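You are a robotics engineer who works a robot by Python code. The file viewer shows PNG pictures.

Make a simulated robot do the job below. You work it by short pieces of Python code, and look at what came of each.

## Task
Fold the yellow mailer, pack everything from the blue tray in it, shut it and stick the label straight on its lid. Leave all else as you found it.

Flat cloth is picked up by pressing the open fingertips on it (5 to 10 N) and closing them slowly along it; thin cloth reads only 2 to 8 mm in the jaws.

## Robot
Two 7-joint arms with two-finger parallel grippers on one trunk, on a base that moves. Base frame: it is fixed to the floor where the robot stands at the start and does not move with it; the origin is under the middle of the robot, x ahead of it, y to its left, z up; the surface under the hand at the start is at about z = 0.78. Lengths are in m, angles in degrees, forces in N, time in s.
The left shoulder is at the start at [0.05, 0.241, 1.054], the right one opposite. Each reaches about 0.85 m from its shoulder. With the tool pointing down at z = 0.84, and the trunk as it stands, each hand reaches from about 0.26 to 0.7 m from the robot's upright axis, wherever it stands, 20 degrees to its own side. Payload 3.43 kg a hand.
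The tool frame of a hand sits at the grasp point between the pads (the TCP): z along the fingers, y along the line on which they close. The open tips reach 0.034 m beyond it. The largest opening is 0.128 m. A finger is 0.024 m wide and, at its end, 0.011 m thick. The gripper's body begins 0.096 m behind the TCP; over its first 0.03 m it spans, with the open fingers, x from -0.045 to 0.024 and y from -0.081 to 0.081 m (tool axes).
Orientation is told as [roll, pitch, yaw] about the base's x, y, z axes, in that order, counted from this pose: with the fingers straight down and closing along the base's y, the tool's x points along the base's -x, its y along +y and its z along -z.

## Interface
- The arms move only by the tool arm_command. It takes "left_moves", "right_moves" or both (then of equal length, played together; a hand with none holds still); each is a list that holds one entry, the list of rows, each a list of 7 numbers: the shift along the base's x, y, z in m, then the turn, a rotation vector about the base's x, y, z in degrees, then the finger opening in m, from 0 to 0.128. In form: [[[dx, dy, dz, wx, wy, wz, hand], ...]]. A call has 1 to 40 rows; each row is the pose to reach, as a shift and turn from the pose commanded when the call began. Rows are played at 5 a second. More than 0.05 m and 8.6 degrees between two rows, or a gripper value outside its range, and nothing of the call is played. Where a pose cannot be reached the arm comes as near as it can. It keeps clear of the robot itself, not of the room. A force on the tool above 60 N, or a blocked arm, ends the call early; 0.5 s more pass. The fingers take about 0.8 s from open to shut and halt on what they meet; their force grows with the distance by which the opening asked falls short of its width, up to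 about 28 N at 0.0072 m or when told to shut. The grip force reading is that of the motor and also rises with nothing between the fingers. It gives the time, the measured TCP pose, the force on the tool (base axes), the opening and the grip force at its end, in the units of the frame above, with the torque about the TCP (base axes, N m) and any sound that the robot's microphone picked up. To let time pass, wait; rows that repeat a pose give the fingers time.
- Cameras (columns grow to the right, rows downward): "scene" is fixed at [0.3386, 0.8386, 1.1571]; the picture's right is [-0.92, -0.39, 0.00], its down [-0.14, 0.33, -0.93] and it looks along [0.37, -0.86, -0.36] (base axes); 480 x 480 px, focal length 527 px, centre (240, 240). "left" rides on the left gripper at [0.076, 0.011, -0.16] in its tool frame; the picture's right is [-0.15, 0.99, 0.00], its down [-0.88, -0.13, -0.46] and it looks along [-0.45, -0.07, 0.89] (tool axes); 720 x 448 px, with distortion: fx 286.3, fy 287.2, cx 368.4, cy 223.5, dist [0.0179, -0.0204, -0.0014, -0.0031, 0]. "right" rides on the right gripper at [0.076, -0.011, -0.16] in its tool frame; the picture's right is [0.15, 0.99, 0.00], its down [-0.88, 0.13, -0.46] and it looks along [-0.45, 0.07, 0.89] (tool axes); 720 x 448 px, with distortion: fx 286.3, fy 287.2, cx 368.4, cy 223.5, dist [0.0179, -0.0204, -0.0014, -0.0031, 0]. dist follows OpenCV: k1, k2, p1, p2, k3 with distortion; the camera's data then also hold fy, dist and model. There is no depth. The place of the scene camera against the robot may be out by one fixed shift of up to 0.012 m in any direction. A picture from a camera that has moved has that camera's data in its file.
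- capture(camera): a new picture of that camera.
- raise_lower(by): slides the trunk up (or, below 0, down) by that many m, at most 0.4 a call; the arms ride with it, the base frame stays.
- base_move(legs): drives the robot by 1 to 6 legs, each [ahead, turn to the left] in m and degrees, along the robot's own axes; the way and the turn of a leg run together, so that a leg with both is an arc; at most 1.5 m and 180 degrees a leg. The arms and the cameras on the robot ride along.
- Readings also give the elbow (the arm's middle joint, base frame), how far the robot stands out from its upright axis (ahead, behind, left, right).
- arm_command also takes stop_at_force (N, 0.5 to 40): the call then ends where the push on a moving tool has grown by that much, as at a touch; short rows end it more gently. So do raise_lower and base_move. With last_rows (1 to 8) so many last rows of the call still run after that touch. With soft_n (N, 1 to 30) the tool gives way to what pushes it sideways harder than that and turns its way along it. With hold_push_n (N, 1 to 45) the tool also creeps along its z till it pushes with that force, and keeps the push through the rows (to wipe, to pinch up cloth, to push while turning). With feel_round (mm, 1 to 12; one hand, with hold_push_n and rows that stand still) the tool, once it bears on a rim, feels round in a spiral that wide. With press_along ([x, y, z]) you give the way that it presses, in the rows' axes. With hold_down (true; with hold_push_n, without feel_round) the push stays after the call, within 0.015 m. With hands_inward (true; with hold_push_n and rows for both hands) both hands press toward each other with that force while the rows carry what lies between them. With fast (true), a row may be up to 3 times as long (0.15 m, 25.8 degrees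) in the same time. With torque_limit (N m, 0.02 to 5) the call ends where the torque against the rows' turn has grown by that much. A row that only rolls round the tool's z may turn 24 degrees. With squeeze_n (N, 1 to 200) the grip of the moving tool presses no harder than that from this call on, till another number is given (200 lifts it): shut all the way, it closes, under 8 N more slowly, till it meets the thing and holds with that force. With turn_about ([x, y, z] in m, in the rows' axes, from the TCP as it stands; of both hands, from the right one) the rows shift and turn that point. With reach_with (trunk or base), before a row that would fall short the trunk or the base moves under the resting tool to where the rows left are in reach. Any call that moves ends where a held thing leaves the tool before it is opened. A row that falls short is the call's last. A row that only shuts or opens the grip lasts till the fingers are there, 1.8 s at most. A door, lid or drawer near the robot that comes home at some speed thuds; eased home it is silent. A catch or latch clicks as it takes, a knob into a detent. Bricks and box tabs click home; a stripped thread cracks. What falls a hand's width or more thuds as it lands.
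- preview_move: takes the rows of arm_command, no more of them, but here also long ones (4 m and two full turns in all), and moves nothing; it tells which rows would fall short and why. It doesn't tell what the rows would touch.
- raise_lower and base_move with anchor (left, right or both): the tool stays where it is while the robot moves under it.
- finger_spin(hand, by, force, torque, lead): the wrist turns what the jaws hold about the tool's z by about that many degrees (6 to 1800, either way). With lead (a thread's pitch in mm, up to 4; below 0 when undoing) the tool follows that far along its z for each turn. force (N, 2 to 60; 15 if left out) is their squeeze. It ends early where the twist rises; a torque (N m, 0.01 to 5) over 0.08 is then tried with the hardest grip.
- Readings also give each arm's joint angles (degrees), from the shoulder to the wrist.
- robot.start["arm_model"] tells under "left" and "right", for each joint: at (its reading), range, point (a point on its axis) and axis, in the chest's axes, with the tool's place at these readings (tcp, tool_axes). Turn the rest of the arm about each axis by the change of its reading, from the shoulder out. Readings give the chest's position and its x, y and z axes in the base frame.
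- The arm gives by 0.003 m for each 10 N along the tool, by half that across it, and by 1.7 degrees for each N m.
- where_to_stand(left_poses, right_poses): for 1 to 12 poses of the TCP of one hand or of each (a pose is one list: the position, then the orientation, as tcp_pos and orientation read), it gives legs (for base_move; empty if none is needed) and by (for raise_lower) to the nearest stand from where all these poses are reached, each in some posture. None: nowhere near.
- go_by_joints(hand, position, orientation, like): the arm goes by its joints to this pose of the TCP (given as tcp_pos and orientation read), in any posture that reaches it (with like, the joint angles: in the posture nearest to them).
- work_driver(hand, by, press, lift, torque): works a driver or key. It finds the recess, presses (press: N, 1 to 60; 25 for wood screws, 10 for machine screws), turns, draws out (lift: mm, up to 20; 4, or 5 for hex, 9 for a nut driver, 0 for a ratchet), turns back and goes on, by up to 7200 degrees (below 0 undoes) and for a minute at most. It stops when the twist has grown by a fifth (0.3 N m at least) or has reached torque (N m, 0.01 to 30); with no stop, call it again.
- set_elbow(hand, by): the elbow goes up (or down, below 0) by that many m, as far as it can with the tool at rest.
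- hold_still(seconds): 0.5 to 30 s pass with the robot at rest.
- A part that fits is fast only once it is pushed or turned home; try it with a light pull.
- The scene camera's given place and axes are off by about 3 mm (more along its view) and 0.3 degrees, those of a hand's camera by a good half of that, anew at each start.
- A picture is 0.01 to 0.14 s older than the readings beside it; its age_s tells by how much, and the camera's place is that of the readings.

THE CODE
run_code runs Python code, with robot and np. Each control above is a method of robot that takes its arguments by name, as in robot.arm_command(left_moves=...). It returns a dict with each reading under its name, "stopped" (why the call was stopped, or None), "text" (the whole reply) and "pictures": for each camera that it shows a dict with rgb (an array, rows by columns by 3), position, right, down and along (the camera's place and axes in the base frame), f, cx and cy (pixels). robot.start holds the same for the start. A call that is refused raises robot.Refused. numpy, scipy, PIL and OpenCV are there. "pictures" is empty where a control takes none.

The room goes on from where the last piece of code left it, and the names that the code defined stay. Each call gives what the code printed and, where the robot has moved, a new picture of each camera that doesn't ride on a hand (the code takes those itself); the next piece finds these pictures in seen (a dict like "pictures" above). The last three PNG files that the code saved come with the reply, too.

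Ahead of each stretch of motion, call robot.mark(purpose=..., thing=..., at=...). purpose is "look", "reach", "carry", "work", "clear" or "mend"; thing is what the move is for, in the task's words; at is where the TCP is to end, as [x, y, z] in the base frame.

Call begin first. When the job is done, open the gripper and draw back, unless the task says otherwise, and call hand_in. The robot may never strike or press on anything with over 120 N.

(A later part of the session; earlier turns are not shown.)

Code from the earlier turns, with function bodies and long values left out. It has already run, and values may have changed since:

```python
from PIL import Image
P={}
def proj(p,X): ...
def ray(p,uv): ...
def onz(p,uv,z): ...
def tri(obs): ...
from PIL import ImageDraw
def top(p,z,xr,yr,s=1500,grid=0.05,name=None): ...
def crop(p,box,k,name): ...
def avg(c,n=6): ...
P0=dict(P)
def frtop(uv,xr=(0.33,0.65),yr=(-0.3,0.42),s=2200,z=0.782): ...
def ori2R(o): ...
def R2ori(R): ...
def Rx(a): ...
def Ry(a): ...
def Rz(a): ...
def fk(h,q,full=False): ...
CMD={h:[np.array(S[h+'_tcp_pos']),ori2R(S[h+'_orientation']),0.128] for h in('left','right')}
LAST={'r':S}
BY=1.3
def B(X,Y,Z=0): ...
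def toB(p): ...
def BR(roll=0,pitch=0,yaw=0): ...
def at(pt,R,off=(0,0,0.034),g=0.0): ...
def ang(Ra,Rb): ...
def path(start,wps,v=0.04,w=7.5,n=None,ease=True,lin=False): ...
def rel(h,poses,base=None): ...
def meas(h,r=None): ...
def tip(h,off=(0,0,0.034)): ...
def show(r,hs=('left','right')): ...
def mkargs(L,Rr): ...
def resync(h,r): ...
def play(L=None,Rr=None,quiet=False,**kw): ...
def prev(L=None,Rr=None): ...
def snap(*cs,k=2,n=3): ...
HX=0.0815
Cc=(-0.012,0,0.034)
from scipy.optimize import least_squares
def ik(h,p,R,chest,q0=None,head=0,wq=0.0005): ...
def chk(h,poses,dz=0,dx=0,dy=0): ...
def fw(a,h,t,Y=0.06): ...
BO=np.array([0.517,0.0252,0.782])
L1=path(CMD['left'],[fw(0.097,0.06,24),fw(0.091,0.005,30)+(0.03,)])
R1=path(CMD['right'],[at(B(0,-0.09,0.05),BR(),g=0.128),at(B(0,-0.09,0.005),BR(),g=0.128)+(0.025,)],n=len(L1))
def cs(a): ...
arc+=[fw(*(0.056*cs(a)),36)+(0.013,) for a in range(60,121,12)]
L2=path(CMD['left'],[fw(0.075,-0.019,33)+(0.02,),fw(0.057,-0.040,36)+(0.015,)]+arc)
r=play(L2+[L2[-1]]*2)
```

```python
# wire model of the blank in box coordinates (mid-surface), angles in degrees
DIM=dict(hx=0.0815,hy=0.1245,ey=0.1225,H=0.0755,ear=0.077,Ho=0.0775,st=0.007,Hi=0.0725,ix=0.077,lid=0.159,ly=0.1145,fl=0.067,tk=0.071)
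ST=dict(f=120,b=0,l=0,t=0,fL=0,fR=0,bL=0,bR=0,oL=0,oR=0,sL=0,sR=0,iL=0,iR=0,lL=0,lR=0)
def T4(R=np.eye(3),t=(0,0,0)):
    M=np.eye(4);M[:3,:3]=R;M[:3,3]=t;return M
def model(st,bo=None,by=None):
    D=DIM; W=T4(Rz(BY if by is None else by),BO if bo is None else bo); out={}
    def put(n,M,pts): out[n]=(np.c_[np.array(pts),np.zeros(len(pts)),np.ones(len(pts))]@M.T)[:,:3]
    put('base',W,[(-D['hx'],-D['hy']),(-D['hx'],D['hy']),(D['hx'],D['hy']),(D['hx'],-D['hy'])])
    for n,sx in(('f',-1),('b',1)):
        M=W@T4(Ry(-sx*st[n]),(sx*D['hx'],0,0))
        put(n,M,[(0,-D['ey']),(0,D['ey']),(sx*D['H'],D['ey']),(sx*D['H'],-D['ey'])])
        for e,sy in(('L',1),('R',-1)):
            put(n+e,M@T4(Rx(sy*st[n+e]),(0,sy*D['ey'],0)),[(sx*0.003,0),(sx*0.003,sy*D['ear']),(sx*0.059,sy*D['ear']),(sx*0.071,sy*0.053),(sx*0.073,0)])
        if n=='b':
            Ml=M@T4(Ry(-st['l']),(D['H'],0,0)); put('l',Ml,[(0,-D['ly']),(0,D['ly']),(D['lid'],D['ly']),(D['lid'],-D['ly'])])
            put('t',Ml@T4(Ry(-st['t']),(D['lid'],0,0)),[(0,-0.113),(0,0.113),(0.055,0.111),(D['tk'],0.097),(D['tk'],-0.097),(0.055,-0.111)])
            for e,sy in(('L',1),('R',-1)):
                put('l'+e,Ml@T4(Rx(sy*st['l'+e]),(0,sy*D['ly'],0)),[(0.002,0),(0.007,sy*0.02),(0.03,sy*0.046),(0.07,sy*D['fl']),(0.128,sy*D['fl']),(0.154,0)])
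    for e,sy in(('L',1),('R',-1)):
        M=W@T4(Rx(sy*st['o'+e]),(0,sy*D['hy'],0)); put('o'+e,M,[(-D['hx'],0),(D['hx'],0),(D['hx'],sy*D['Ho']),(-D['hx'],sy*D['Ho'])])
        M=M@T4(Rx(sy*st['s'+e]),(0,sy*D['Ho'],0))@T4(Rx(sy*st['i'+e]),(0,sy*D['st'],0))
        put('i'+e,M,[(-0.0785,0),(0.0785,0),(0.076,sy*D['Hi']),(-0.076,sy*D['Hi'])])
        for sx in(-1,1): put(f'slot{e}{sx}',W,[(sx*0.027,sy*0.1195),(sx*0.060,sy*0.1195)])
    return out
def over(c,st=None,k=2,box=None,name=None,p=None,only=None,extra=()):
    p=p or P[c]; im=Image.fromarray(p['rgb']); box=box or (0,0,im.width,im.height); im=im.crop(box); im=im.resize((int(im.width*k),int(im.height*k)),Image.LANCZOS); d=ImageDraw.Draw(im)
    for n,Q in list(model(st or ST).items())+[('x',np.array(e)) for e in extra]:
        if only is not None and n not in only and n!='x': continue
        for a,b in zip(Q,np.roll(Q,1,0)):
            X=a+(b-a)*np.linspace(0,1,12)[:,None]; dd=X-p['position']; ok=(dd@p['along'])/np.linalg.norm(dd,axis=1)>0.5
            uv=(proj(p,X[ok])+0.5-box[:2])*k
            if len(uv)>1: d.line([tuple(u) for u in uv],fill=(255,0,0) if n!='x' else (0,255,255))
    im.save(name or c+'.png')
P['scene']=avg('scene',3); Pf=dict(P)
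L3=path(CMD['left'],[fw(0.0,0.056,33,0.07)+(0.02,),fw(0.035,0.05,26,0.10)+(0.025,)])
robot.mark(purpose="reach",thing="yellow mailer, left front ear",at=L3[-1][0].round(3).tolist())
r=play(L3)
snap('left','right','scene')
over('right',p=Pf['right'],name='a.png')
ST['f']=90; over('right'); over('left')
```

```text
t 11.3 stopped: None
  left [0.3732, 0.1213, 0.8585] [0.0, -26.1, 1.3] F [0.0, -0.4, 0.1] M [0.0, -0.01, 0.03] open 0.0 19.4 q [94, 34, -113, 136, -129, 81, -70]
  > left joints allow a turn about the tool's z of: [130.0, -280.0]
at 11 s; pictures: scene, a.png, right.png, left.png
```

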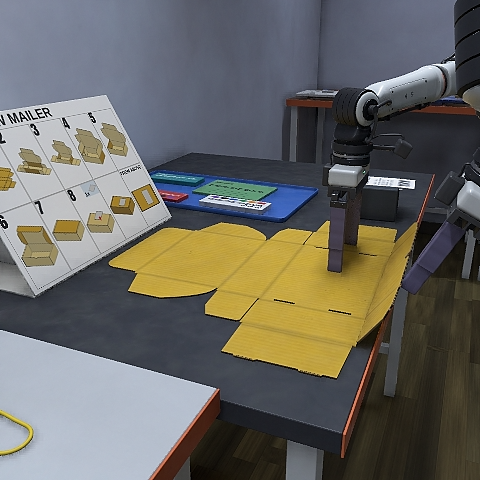

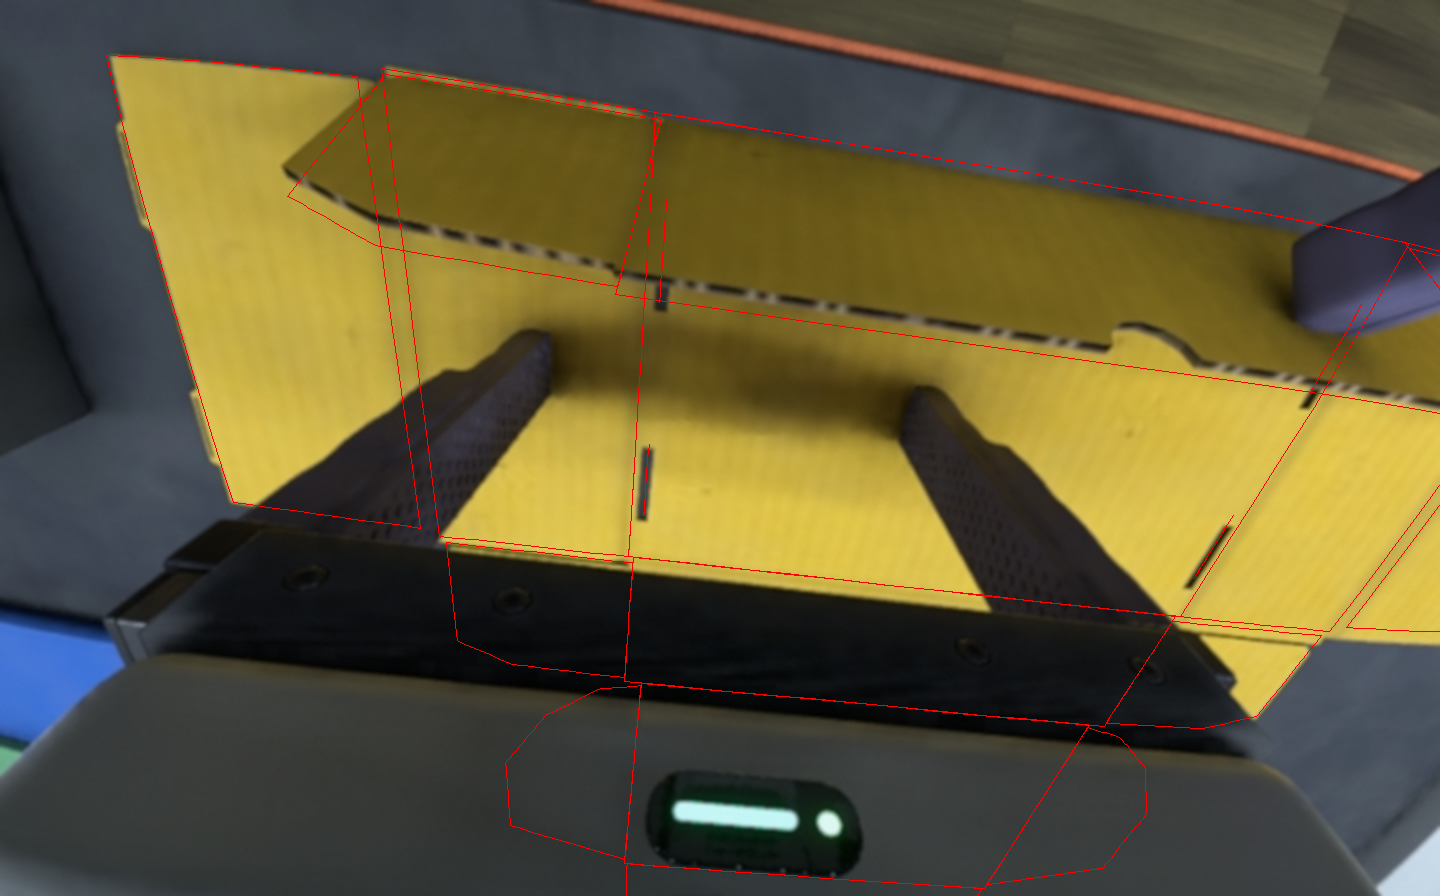

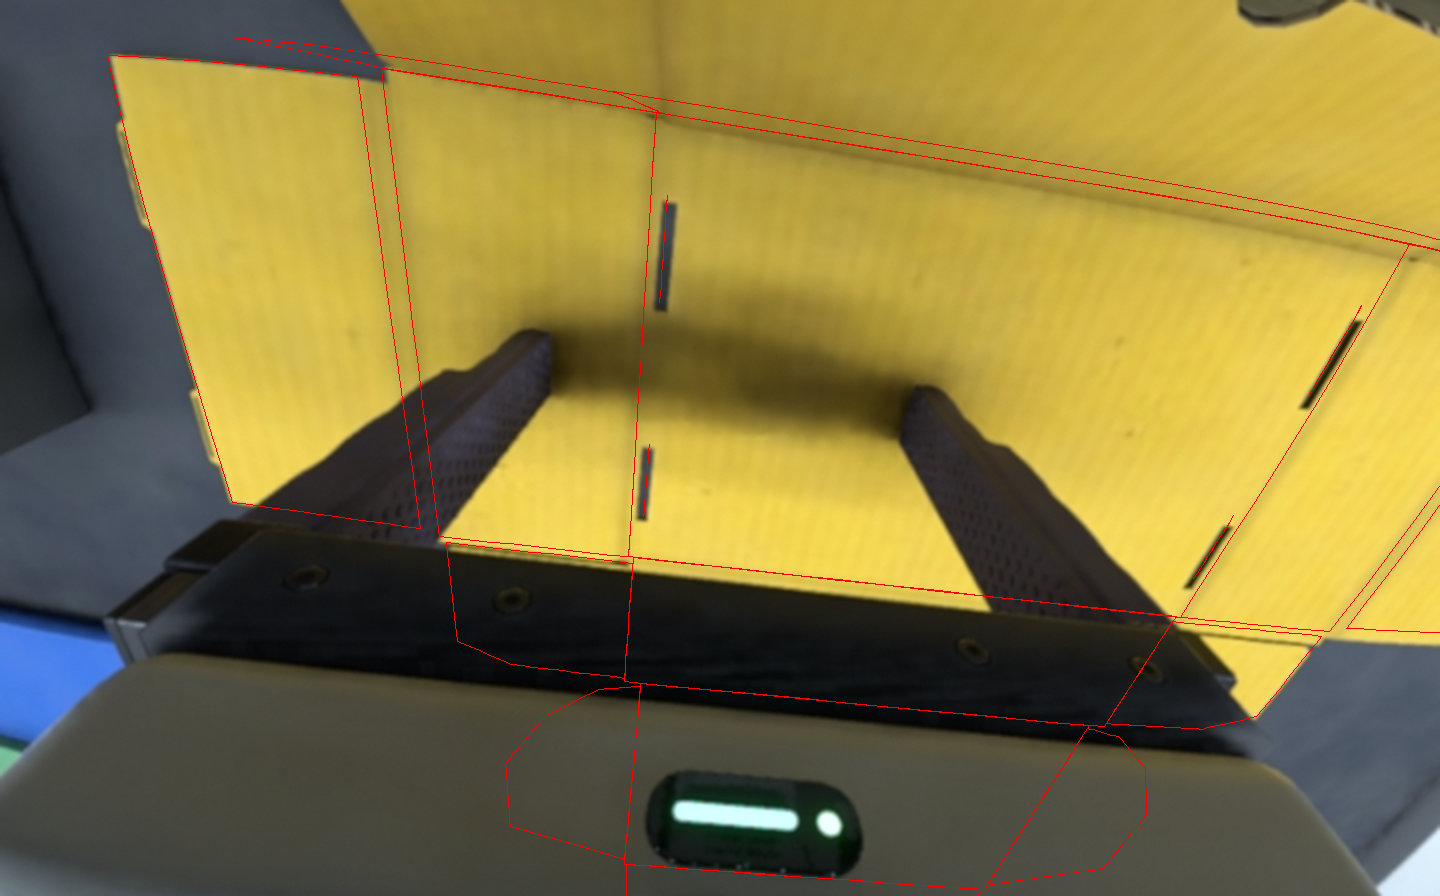

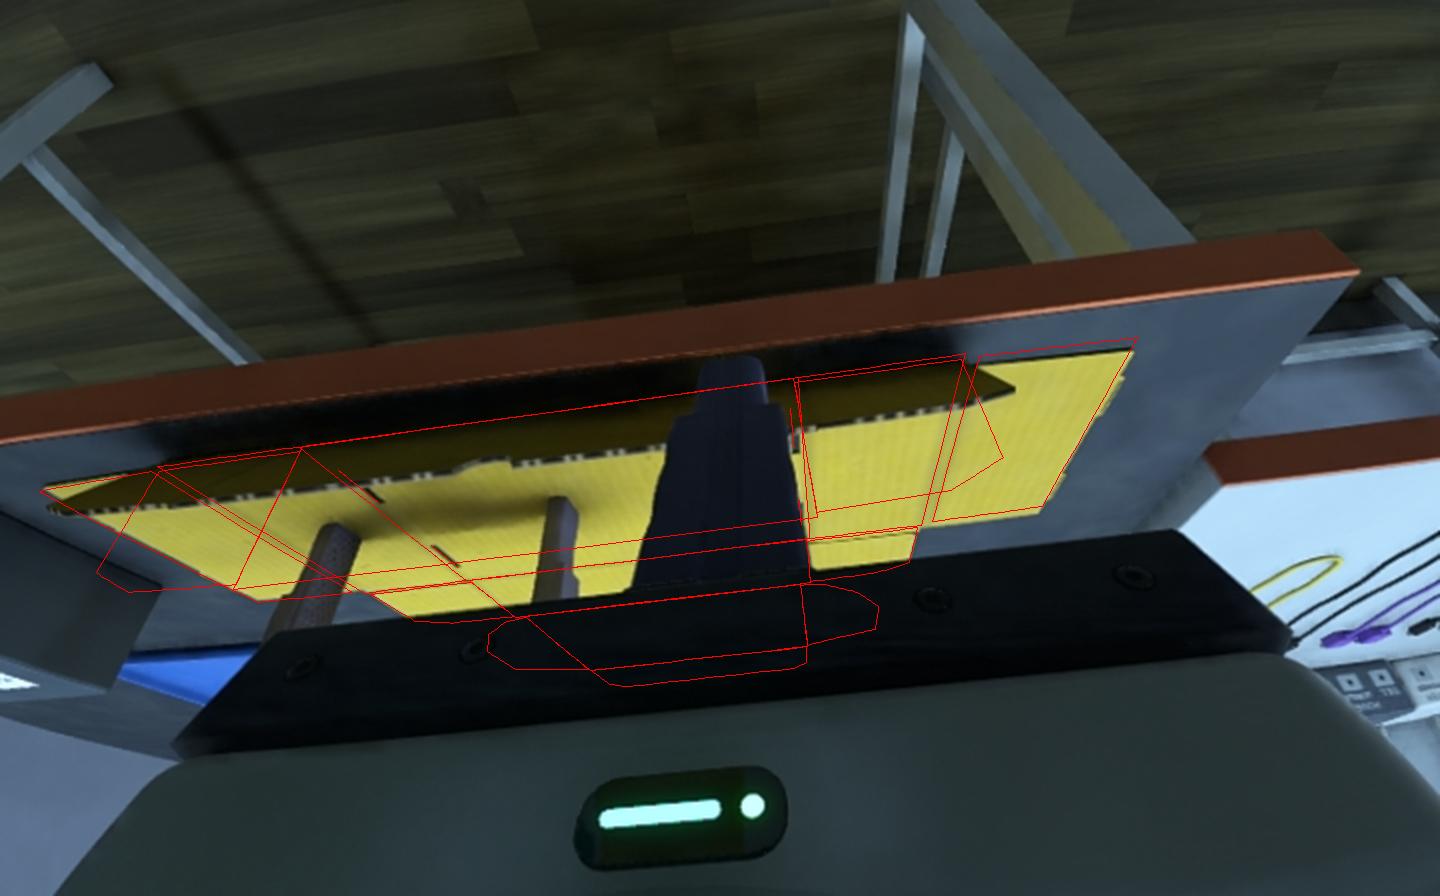

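```python
def fit(obs,keys,pose=True,st=None,verbose=True,apply=False):
    """obs: (picture, panel, vertex index or (i,j,t), (u,v) in 2x pixels)"""
    global BO,BY
    st=dict(st or ST); x0=[st[k] for k in keys]+([0,0,0] if pose else [])
    def unpack(x):
        s=dict(st); s.update(zip(keys,x)); 
        return s,(BO+[x[-3]/1000,x[-2]/1000,0] if pose else BO),(BY+x[-1] if pose else BY)
    def res(x):
        m=model(*unpack(x)); o=[]
        for p,n,i,uv in obs:
            if isinstance(i,tuple):
                a,b=m[n][i[0]],m[n][i[1]]; d=ray(p,np.array(uv)/2-0.5); nn=np.cross(a-p['position'],b-p['position']); o+=[d@nn/np.linalg.norm(nn)*p['f']*2]
            else: o+=list((proj(p,m[n][i])+0.5)*2-uv)
        return np.array(o)
    s=least_squares(res,x0); a,bo,by=unpack(s.x)
    if verbose: print({k:round(a[k],1) for k in keys},bo.round(4),round(by,2),'res',res(s.x).round(0))
    if apply: ST.update(a); BO=bo; BY=by
    return a,bo,by
pr,pl=P['right'],P['left']
fit([(pr,'slotR-1',1,(670,203)),(pr,'slotR-1',0,(661,310)),(pr,'slotR1',0,(648,449)),(pr,'slotR1',1,(642,520)),(pr,'slotL-1',1,(1357,321)),(pr,'slotL-1',0,(1306,407)),(pr,'slotL1',0,(1228,527)),(pr,'slotL1',1,(1190,588)),
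     (pl,'fL',2,(1014,388)),(pl,'fR',2,(50,509)),(pl,'f',(2,3),(620,450)),(pl,'f',(2,3),(320,482)),(pl,'iL',3,(1132,348)),(pl,'iL',2,(1043,508))],['f'],apply=True)
c=toB(tip('left',Cc)); print(c,np.degrees(np.arctan2(c[2],-c[0]-HX)))
fit([(Pf['right'],'f',3,(613,272)),(Pf['right'],'f',(2,3),(1400,398)),(Pf['left'],'fL',2,(1138,372)),(Pf['left'],'fR',2,(101,507))],['f'],pose=False)
over('scene',box=(300,180,480,400),k=5,name='a.png')
```

```text
{'f': np.float64(53.3)} [0.5209 0.0261 0.782 ] 0.73 res [ 1.  3.  1.  1.  2.  2.  2.  2. -0. -1. -2. -0.  0. -1. -2.  0.  2. -2.
 -9.  3. -1.  4.  3. -0. -4.  3.]
[-0.12073049  0.09738208  0.05124633] 52.564943710425155
{'f': np.float64(112.9)} [0.5209 0.0261 0.782 ] 0.73 res [ 6.  1. -2.  4.  8.  1. 10.]
at 11 s; pictures: a.png
```

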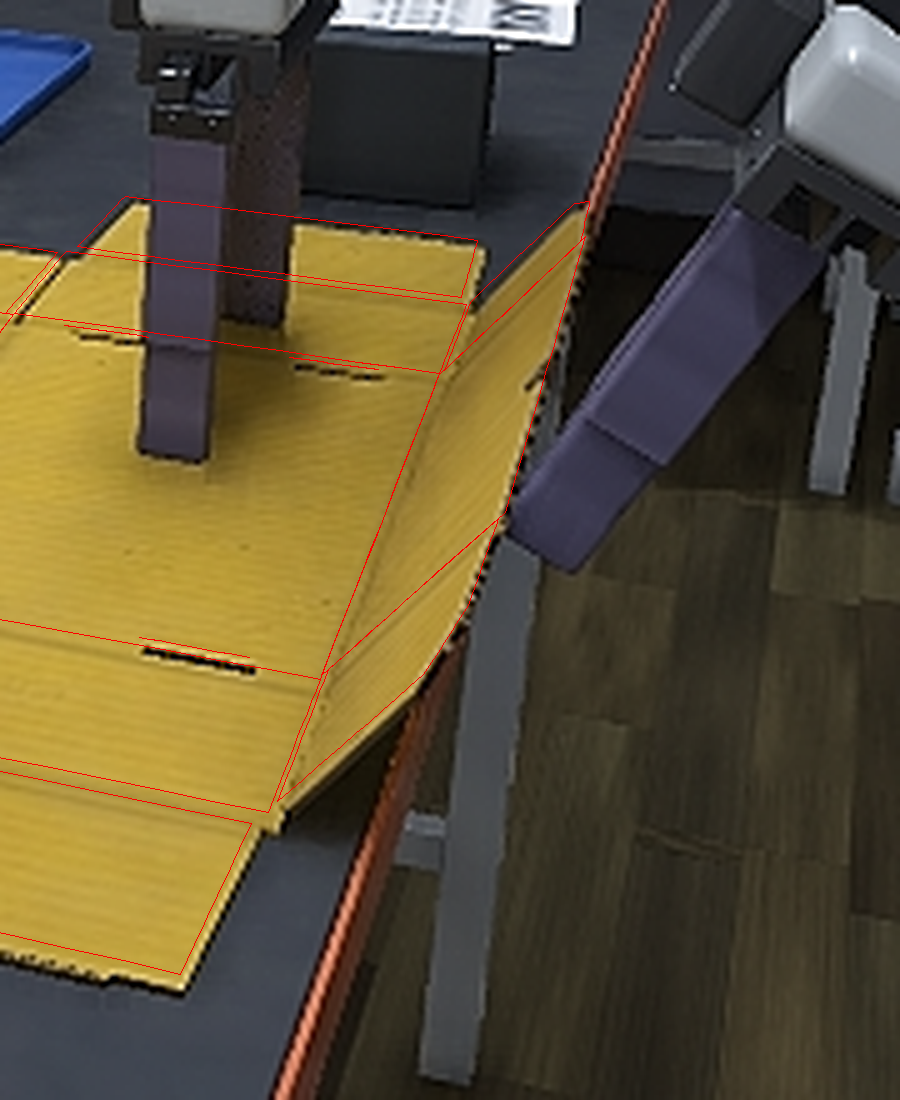

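```python
R2=path(CMD['right'],[at(B(0.003,-0.09,0.006),BR(),g=0.128),at(B(0.022,-0.09,0.006),BR(),g=0.128),at(B(0.022,-0.09,0.001),BR(),g=0.128)],v=0.015)
def pushf(al,t,Y,r=0.055,th=0.002):
    """closed tips on the front wall's outer face at wall angle al"""
    R=BR(0,-t,0); u=Rz(BY)@np.array([-cs(al)[0],0,cs(al)[1]]); n=Rz(BY)@np.array([-cs(al)[1],0,-cs(al)[0]])
    c=B(-HX,Y,0)+r*u+th*n
    sh=-min((R@np.array([sx*0.012,0,0]))@n for sx in(-1,1))
    return at(c+sh*n,R,(0,0,0.034),0.0)
La=path(CMD['left'],[pushf(a,t,0.10,r)+(0.02,) for a,t,r in((70,28,0.046),(90,30,0.047),(110,30,0.05),(130,28,0.052))])
Lb=path(La[-1],[pushf(a,t,0.10,r) for a,t,r in((142,25,0.053),(154,21,0.054),(164,18,0.055),(173,15,0.055))],v=0.008,ease=False)
prev(La+Lb,R2)
robot.mark(purpose="reach",thing="hold the yellow mailer's base down",at=R2[-1][0].round(3).tolist())
play(None,R2,quiet=True); play(None,[tuple(CMD['right'])]*3,hold_push_n=18,hold_down=True)
robot.mark(purpose="work",thing="crease the yellow mailer's front wall",at=Lb[-1][0].round(3).tolist())
r=play(La)
r=play(Lb+[Lb[-1]]*3,stop_at_force=10); show(r,['right'])
snap('right','left')
```

```text
12 rows: every row is in reach
t 13.3 stopped: None
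  right [0.5413, -0.0633, 0.8163] [0.0, 0.1, 1.0] F [-4.3, -1.9, 18.5] M [-0.01, 0.19, 0.06] open 0.1275 0.1 q [80, 13, -93, 66, -97, 82, -127]
  > right joints allow a turn about the tool's z of: [300.0, -40.0]
t 14.9 stopped: None
  left [0.449, 0.1264, 0.8569] [-0.2, -27.9, 0.9] F [-5.2, 0.9, -0.5] M [0.0, 0.11, -0.01] open 0.0 20.1 q [96, 35, -114, 124, -127, 73, -81]
  > left joints allow a turn about the tool's z of: [110.0, -300.0]
t 16.6 stopped: stopped in row 4 (left hand): the force on the tool changed by as much as was asked; the commanded pose now lies on the row's line, as far along as the tool got
  left [0.4677, 0.1263, 0.849] [0.2, -22.3, 1.1] F [-5.2, 1.3, 3.6] M [0.04, 0.0, 0.02] open 0.0 19.1 q [95, 34, -112, 116, -118, 70, -90]
  > left joints allow a turn about the tool's z of: [100.0, -310.0]
  > stopped in row 4 (left hand): the force on the tool changed by as much as was asked; the commanded pose now lies on the row's line, as far along as the tool got
t 16.6 stopped: stopped in row 4 (left hand): the force on the tool changed by as much as was asked; the commanded pose now lies on the row's line, as far along as the tool got
  right [0.5444, -0.0628, 0.8175] [0.0, -0.3, 0.1] F [0.0, -2.0, 18.4] M [-0.12, 0.1, -0.25] open 0.1281 0.0 q [80, 13, -93, 66, -97, 82, -126]
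  > left joints allow a turn about the tool's z of: [100.0, -310.0]
  > stopped in row 4 (left hand): the force on the tool changed by as much as was asked; the commanded pose now lies on the row's line, as far along as the tool got
at 17 s; pictures: scene, right.png, left.png
```

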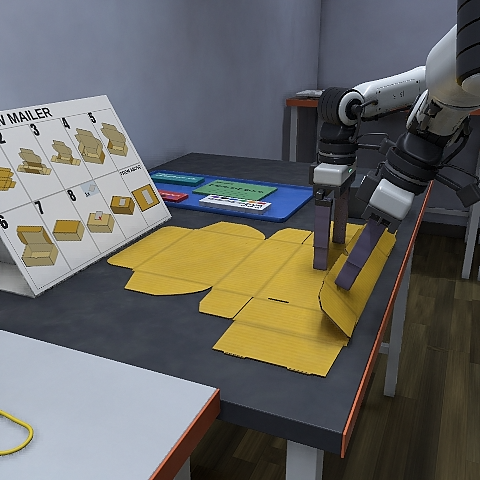

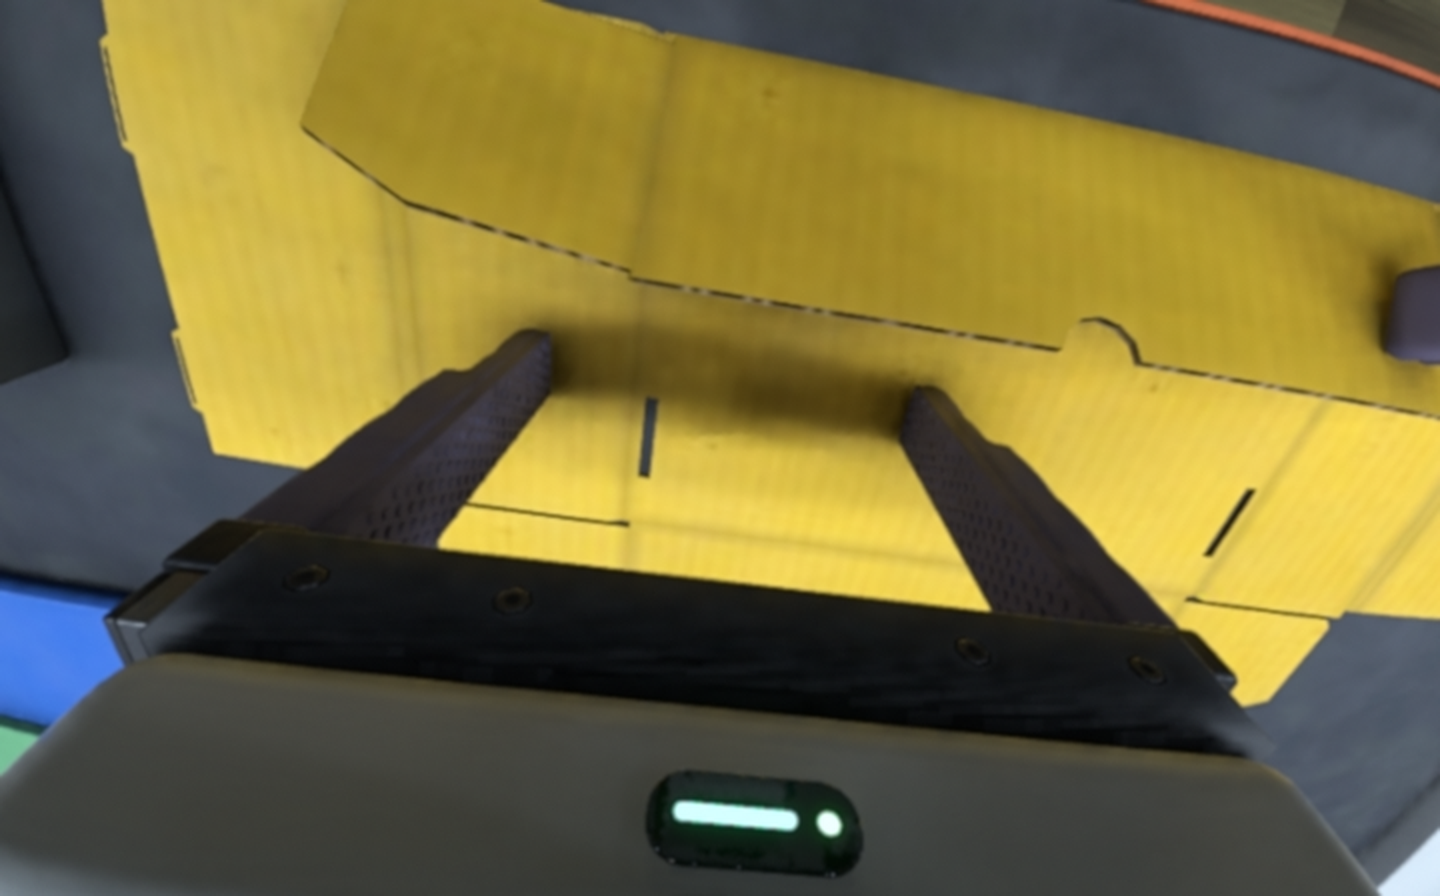

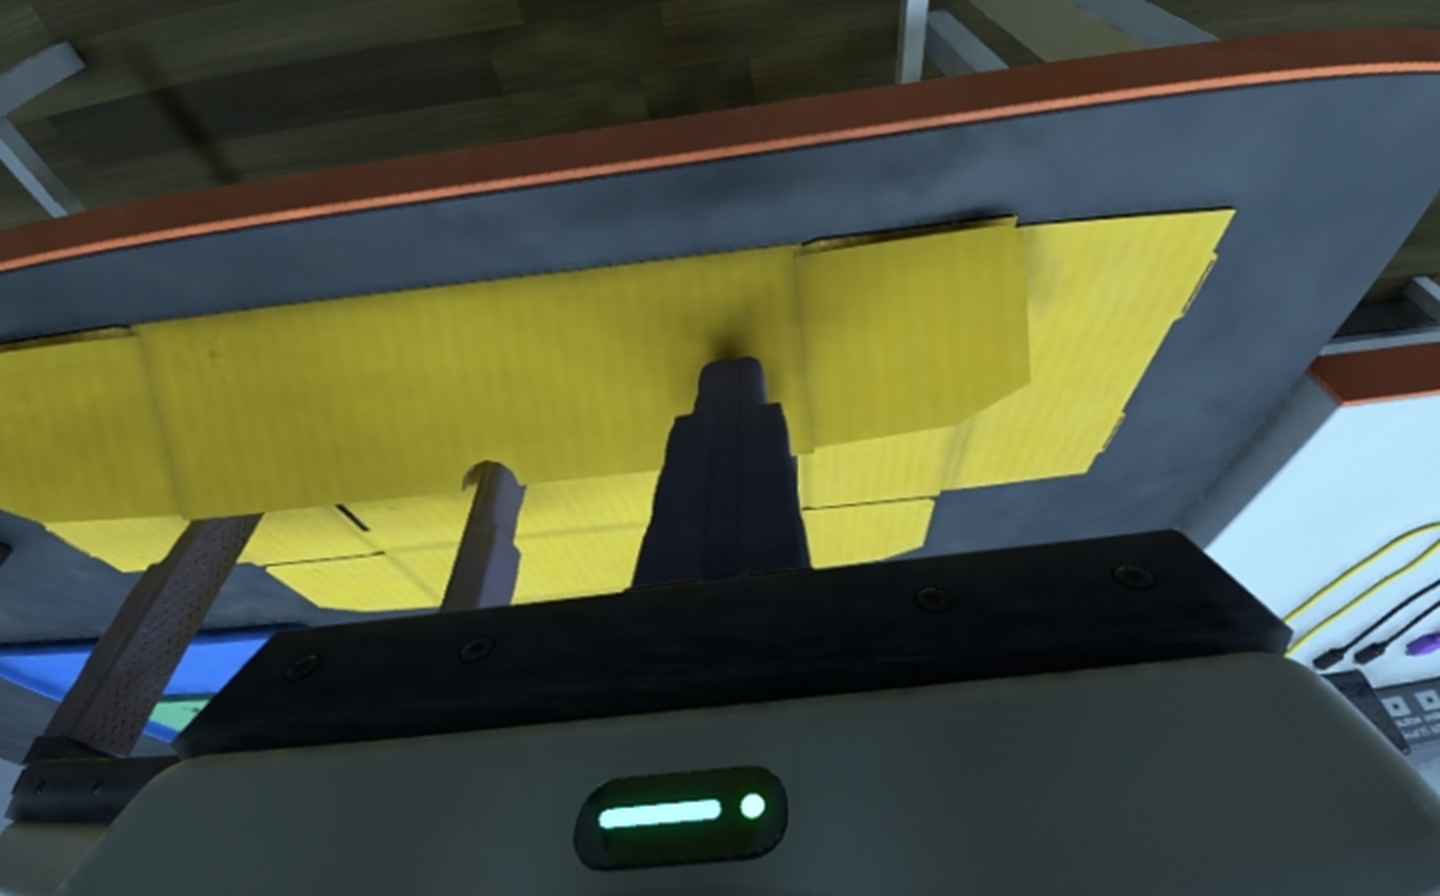

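```python
pr,pl=P['right'],P['left']
ST['f']=140
fit([(pr,'slotR1',0,(652,398)),(pr,'slotR1',1,(645,477)),(pr,'slotL1',0,(1250,490)),(pr,'slotL1',1,(1209,556)),(pr,'iR',2,(213,453)),(pr,'f',3,(630,277)),(pr,'f',(2,3),(1400,406)),(pr,'fR',2,(302,126)),
     (pl,'fL',2,(1029,383)),(pl,'f',2,(814,453)),(pl,'f',(2,3),(300,510)),(pl,'iL',3,(1234,209)),(pl,'iL',2,(1087,472))],['f'],apply=True)
c=toB(tip('left')); print(c,np.degrees(np.arctan2(c[2],-c[0]-HX)))
over('right'); over('left')
```

```text
{'f': np.float64(131.5)} [0.5278 0.0268 0.782 ] -0.8 res [  2.  -1.   1.  -3.  -2.  -4.  -4.  -4.   4.  -2.   3. -20. -10.   9.
  17.  -6.   6.  -2.   6.   4.  -4.   1.  -5.  -1.]
[-0.04862047  0.09924035  0.03554306] 132.770732013634
at 17 s; pictures: right.png, left.png
```

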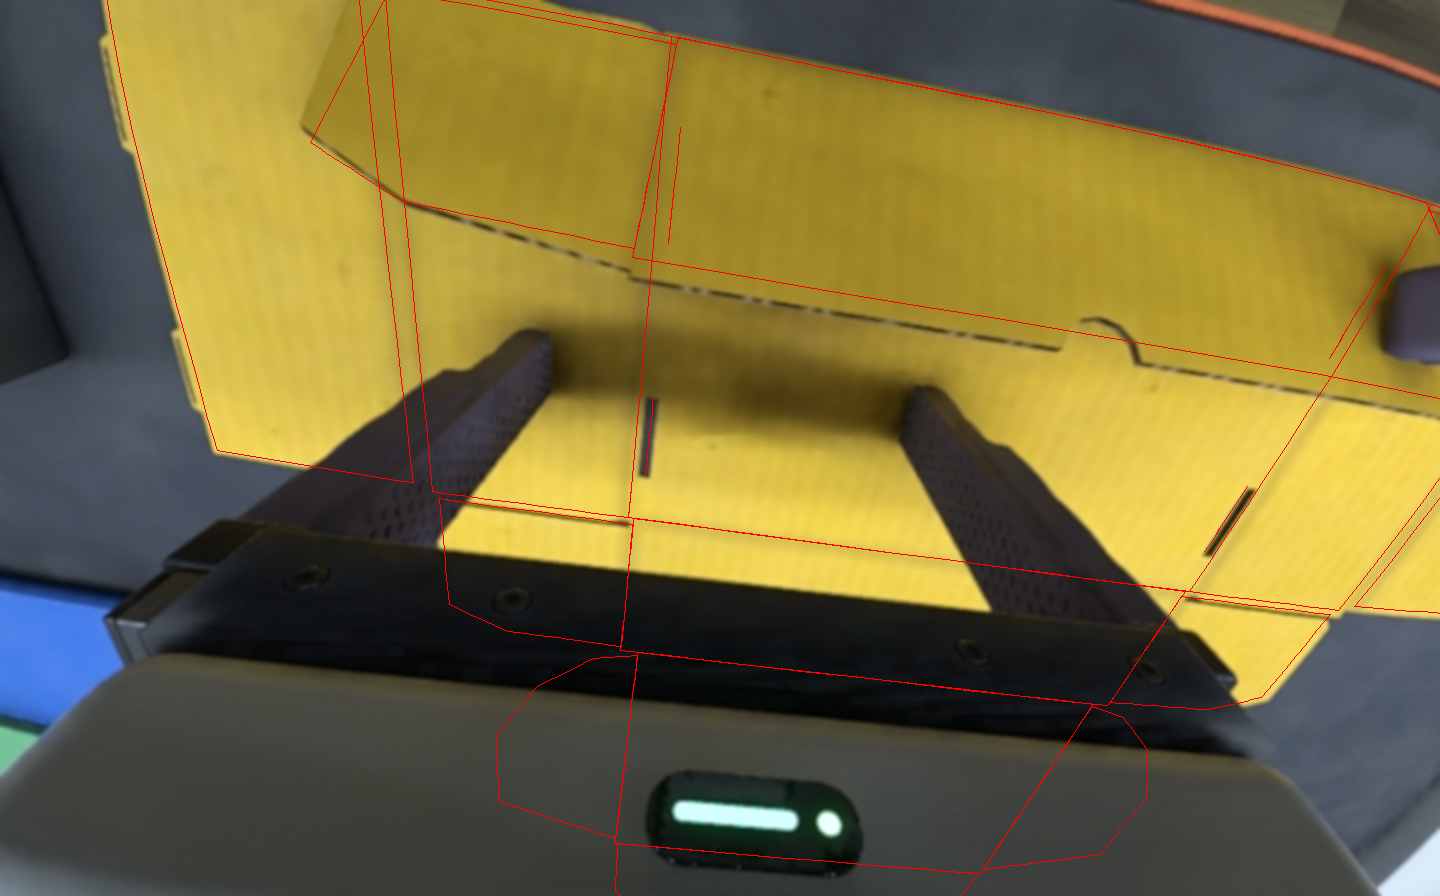

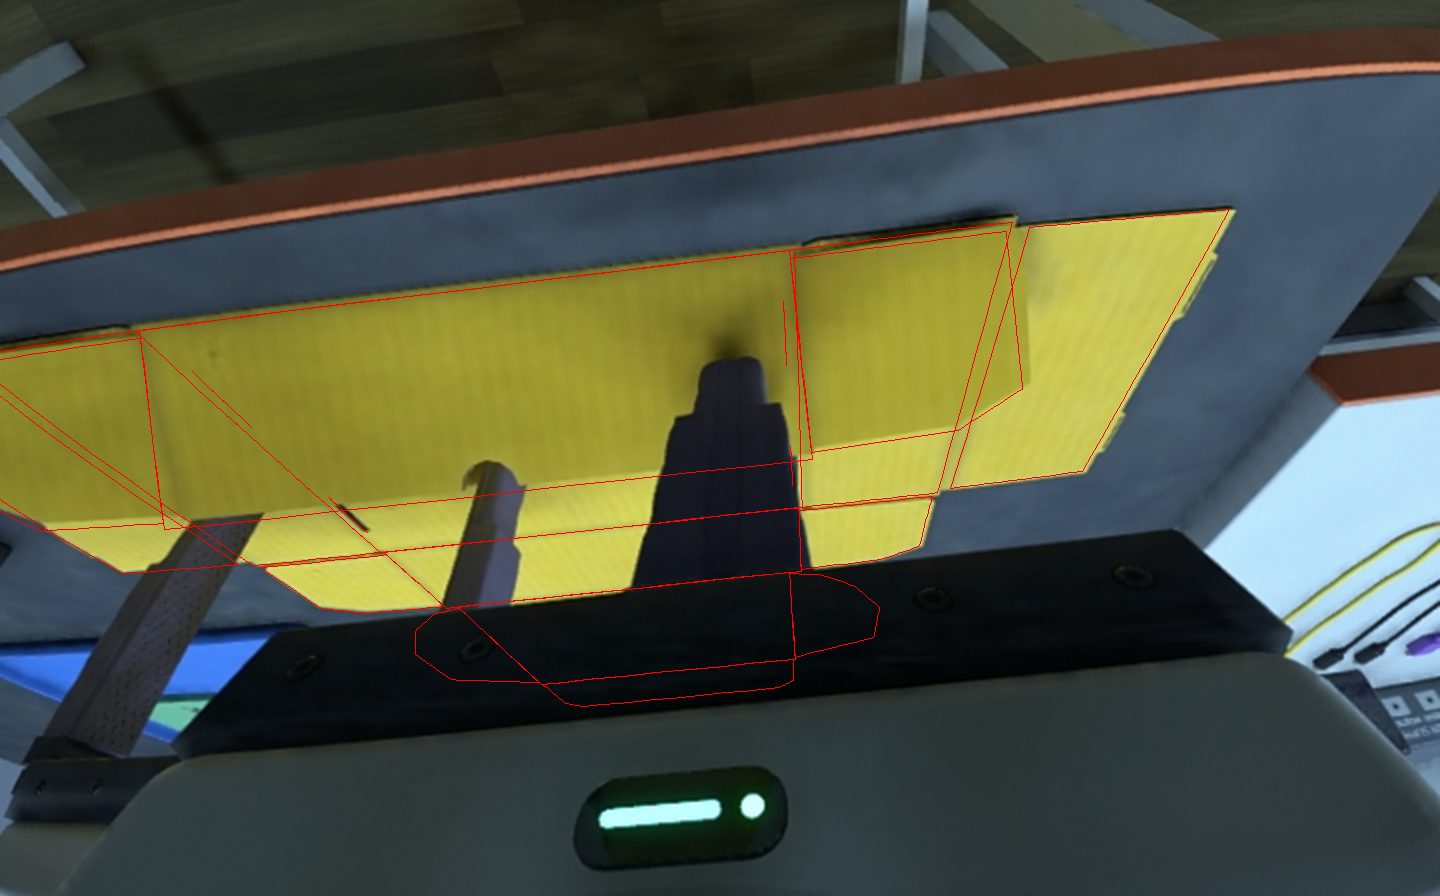

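```python
r=robot.hold_still(seconds=1.0); LAST['r']=r; show(r,['left'])
r=robot.hold_still(seconds=2.0); LAST['r']=r; show(r,['left'])
L3=path(CMD['left'],[pushf(a,t,Y,r_)+(0.016,) for a,t,Y,r_ in((115,24,0.10,0.05),(90,26,0.10,0.05),(65,28,0.10,0.055),(42,28,0.11,0.066))])
prev(L3)
robot.mark(purpose="reach",thing="yellow mailer, left front ear",at=L3[-1][0].round(3).tolist())
r=play(L3); show(r,['right'])
snap('right','left','scene')
c=toB(tip('left',Cc)); print(c,np.degrees(np.arctan2(c[2],-c[0]-HX)))
ST['f']=60; over('right'); over('left'); over('scene',box=(280,160,480,400),k=4)
```

```text
t 17.6 stopped: None
  left [0.4679, 0.1263, 0.8488] [0.3, -22.3, 0.8] F [-4.8, 2.5, 3.7] M [0.04, 0.03, 0.04] open 0.0 19.6 q [95, 34, -112, 116, -118, 70, -90]
t 19.6 stopped: None
  left [0.4679, 0.1263, 0.8488] [0.3, -22.3, 0.8] F [-4.5, 2.2, 3.9] M [0.03, 0.03, 0.05] open 0.0 19.5 q [95, 34, -112, 116, -118, 70, -90]
8 rows: every row is in reach
t 21.6 stopped: None
  left [0.371, 0.1363, 0.846] [-0.2, -28.4, -1.2] F [0.6, -0.2, 0.5] M [-0.03, -0.01, 0.01] open 0.0 19.6 q [92, 38, -117, 139, -136, 80, -71]
  > left joints allow a turn about the tool's z of: [130.0, -290.0]
t 21.6 stopped: None
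  right [0.5445, -0.0628, 0.8175] [0.1, -0.3, 0.1] F [-0.2, -0.4, 17.5] M [-0.13, 0.09, -0.28] open 0.1281 0.0 q [80, 13, -93, 66, -97, 82, -126]
  > left joints allow a turn about the tool's z of: [130.0, -290.0]
[-0.13161589  0.10703497  0.03979962] 38.454906061423486
at 22 s; pictures: scene, right.png, left.png, scene.png
```

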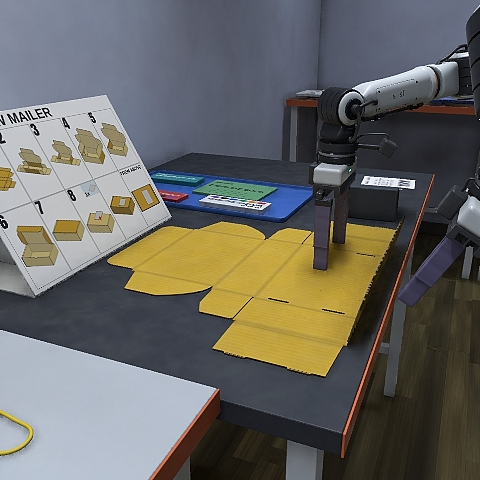

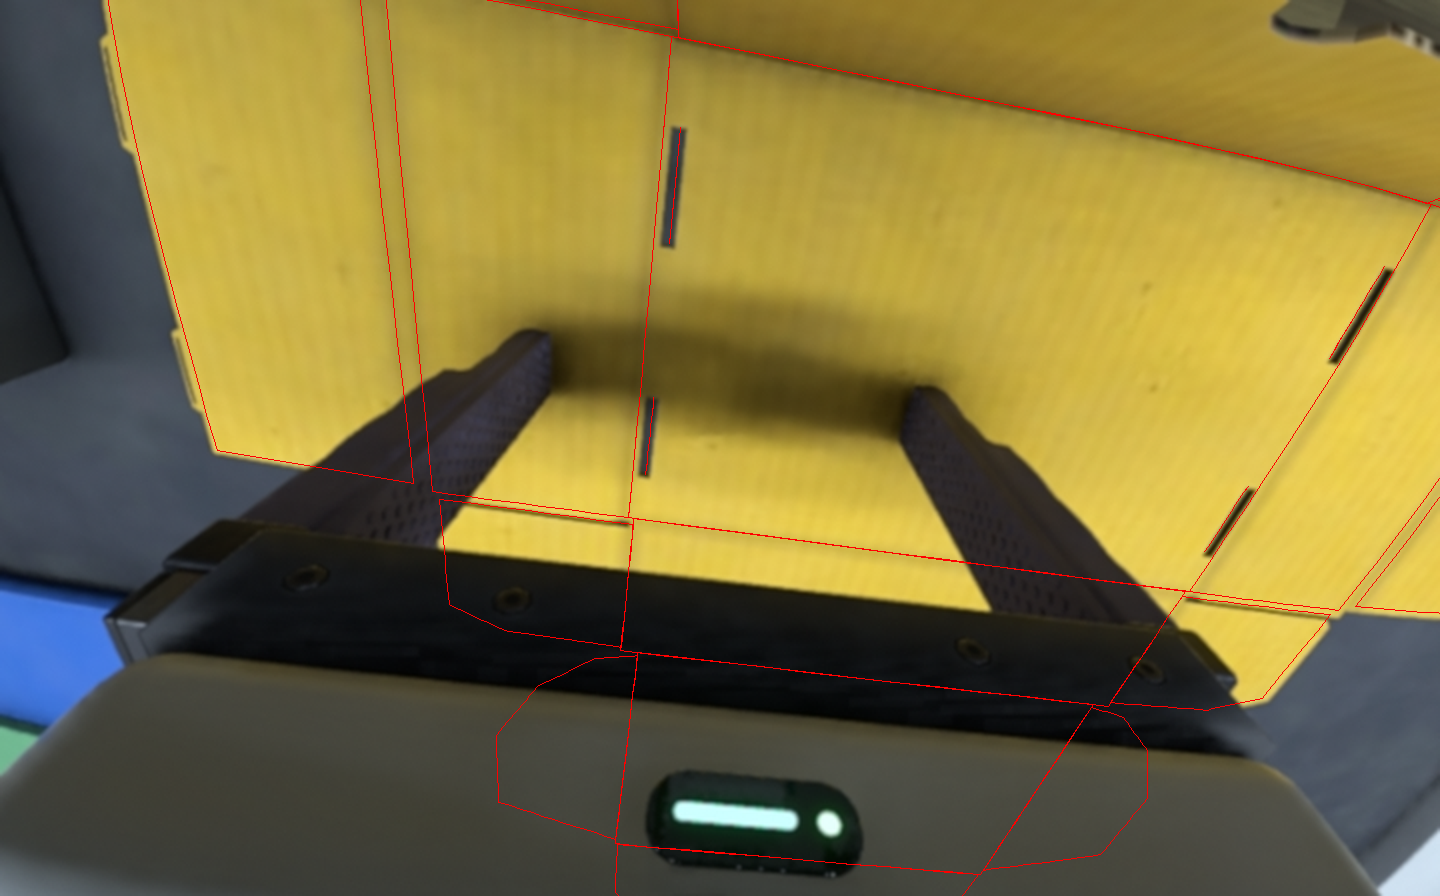

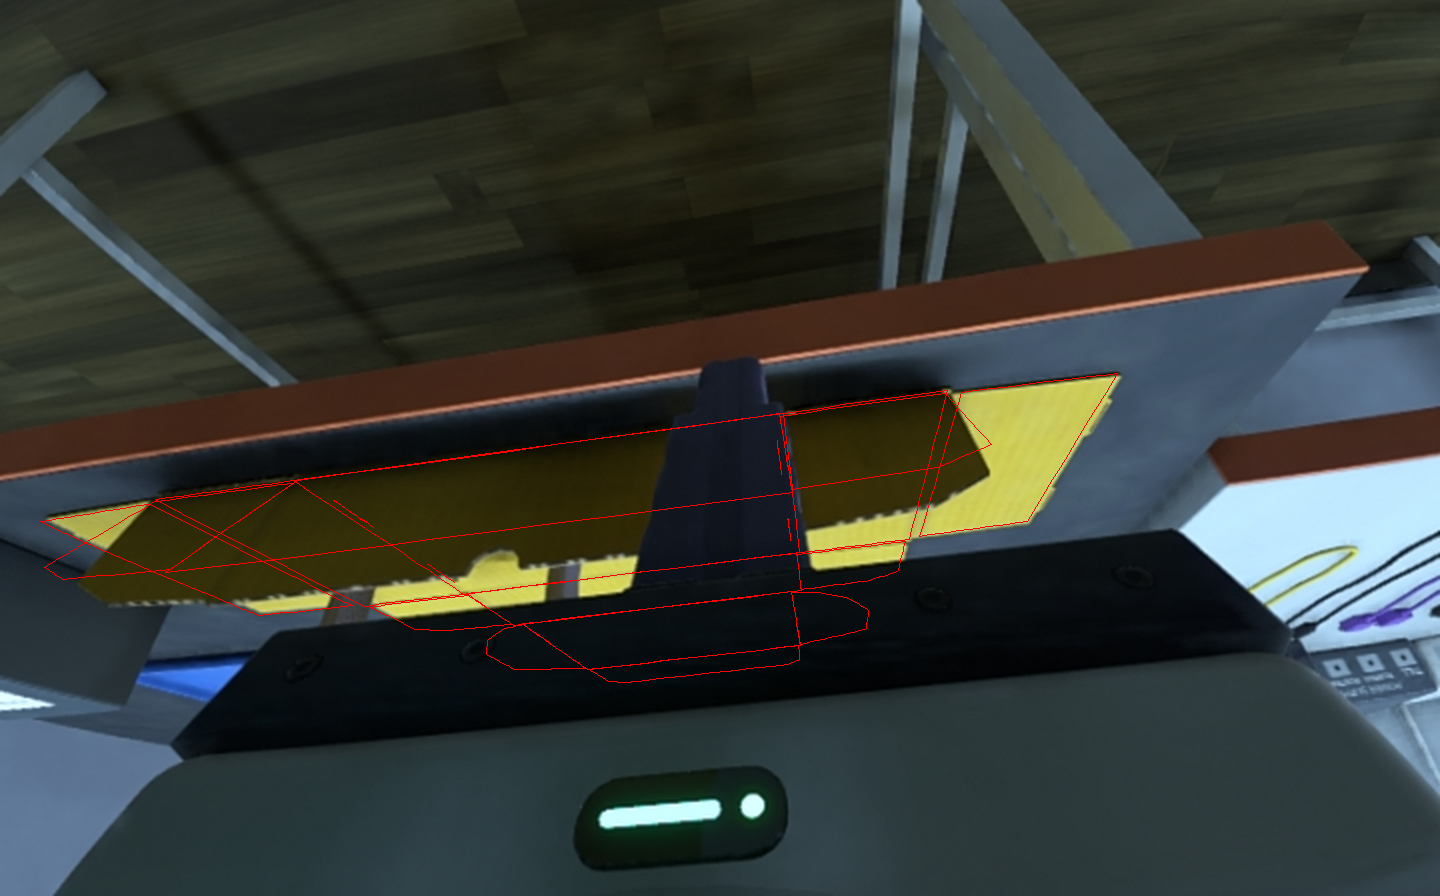

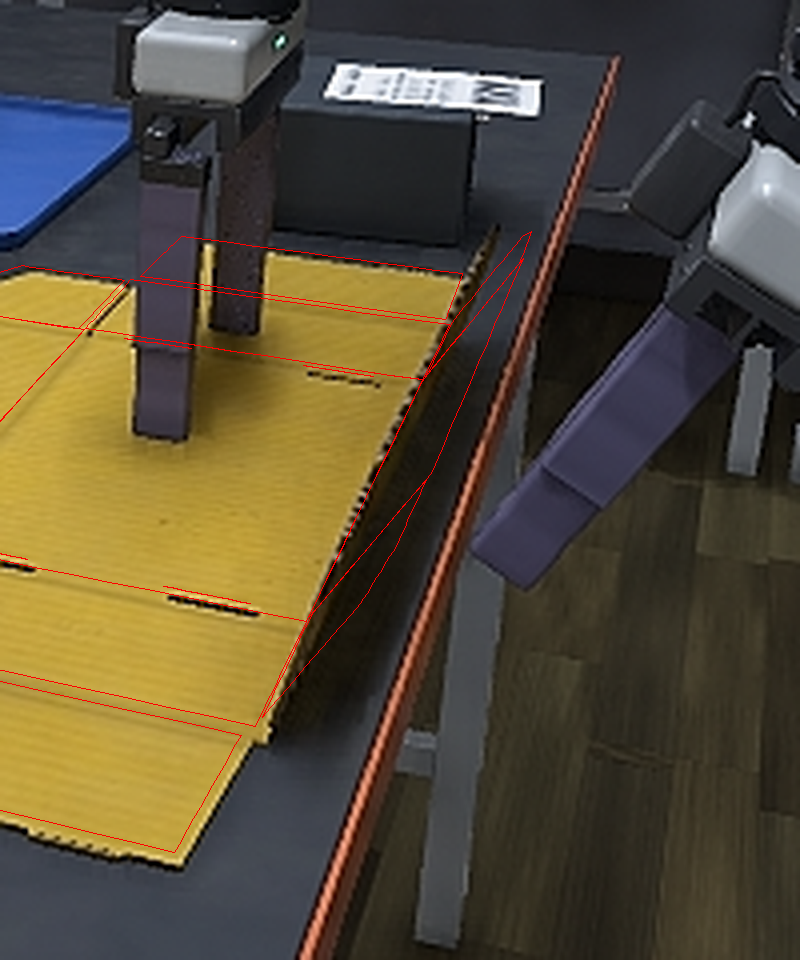

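```python
pr,pl=P['right'],P['left']
fit([(pl,'fL',2,(989,473)),(pl,'f',(2,3),(600,560)),(pl,'f',(2,3),(300,590)),(pl,'fR',2,(78,584))],['f','fL','fR'],pose=False)
fit([(pl,'fL',2,(989,473)),(pl,'f',(2,3),(600,560)),(pl,'f',(2,3),(300,590)),(pl,'fR',2,(78,584))],['f'],pose=False,apply=True)
# scene camera offset from the flat blank at the start
ps=P0['scene']
m0=model({k:0 for k in ST},np.array([0.517,0.0252,0.782]),1.3)
crop(ps,(100,210,440,390),4.5,'a.png')
over('scene',st={k:0 for k in ST},p=P['scene'],box=(100,210,440,390),k=4.5,name='b.png')
```

```text
{'f': np.float64(74.4), 'fL': np.float64(-1.2), 'fR': np.float64(0.8)} [0.5278 0.0268 0.782 ] -0.8 res [ 0.  0. -3.  3. -7. 10.]
{'f': np.float64(74.4)} [0.5278 0.0268 0.782 ] -0.8 res [-0.  3. -3.  3. -9.  8.]
at 22 s; pictures: a.png, b.png
```

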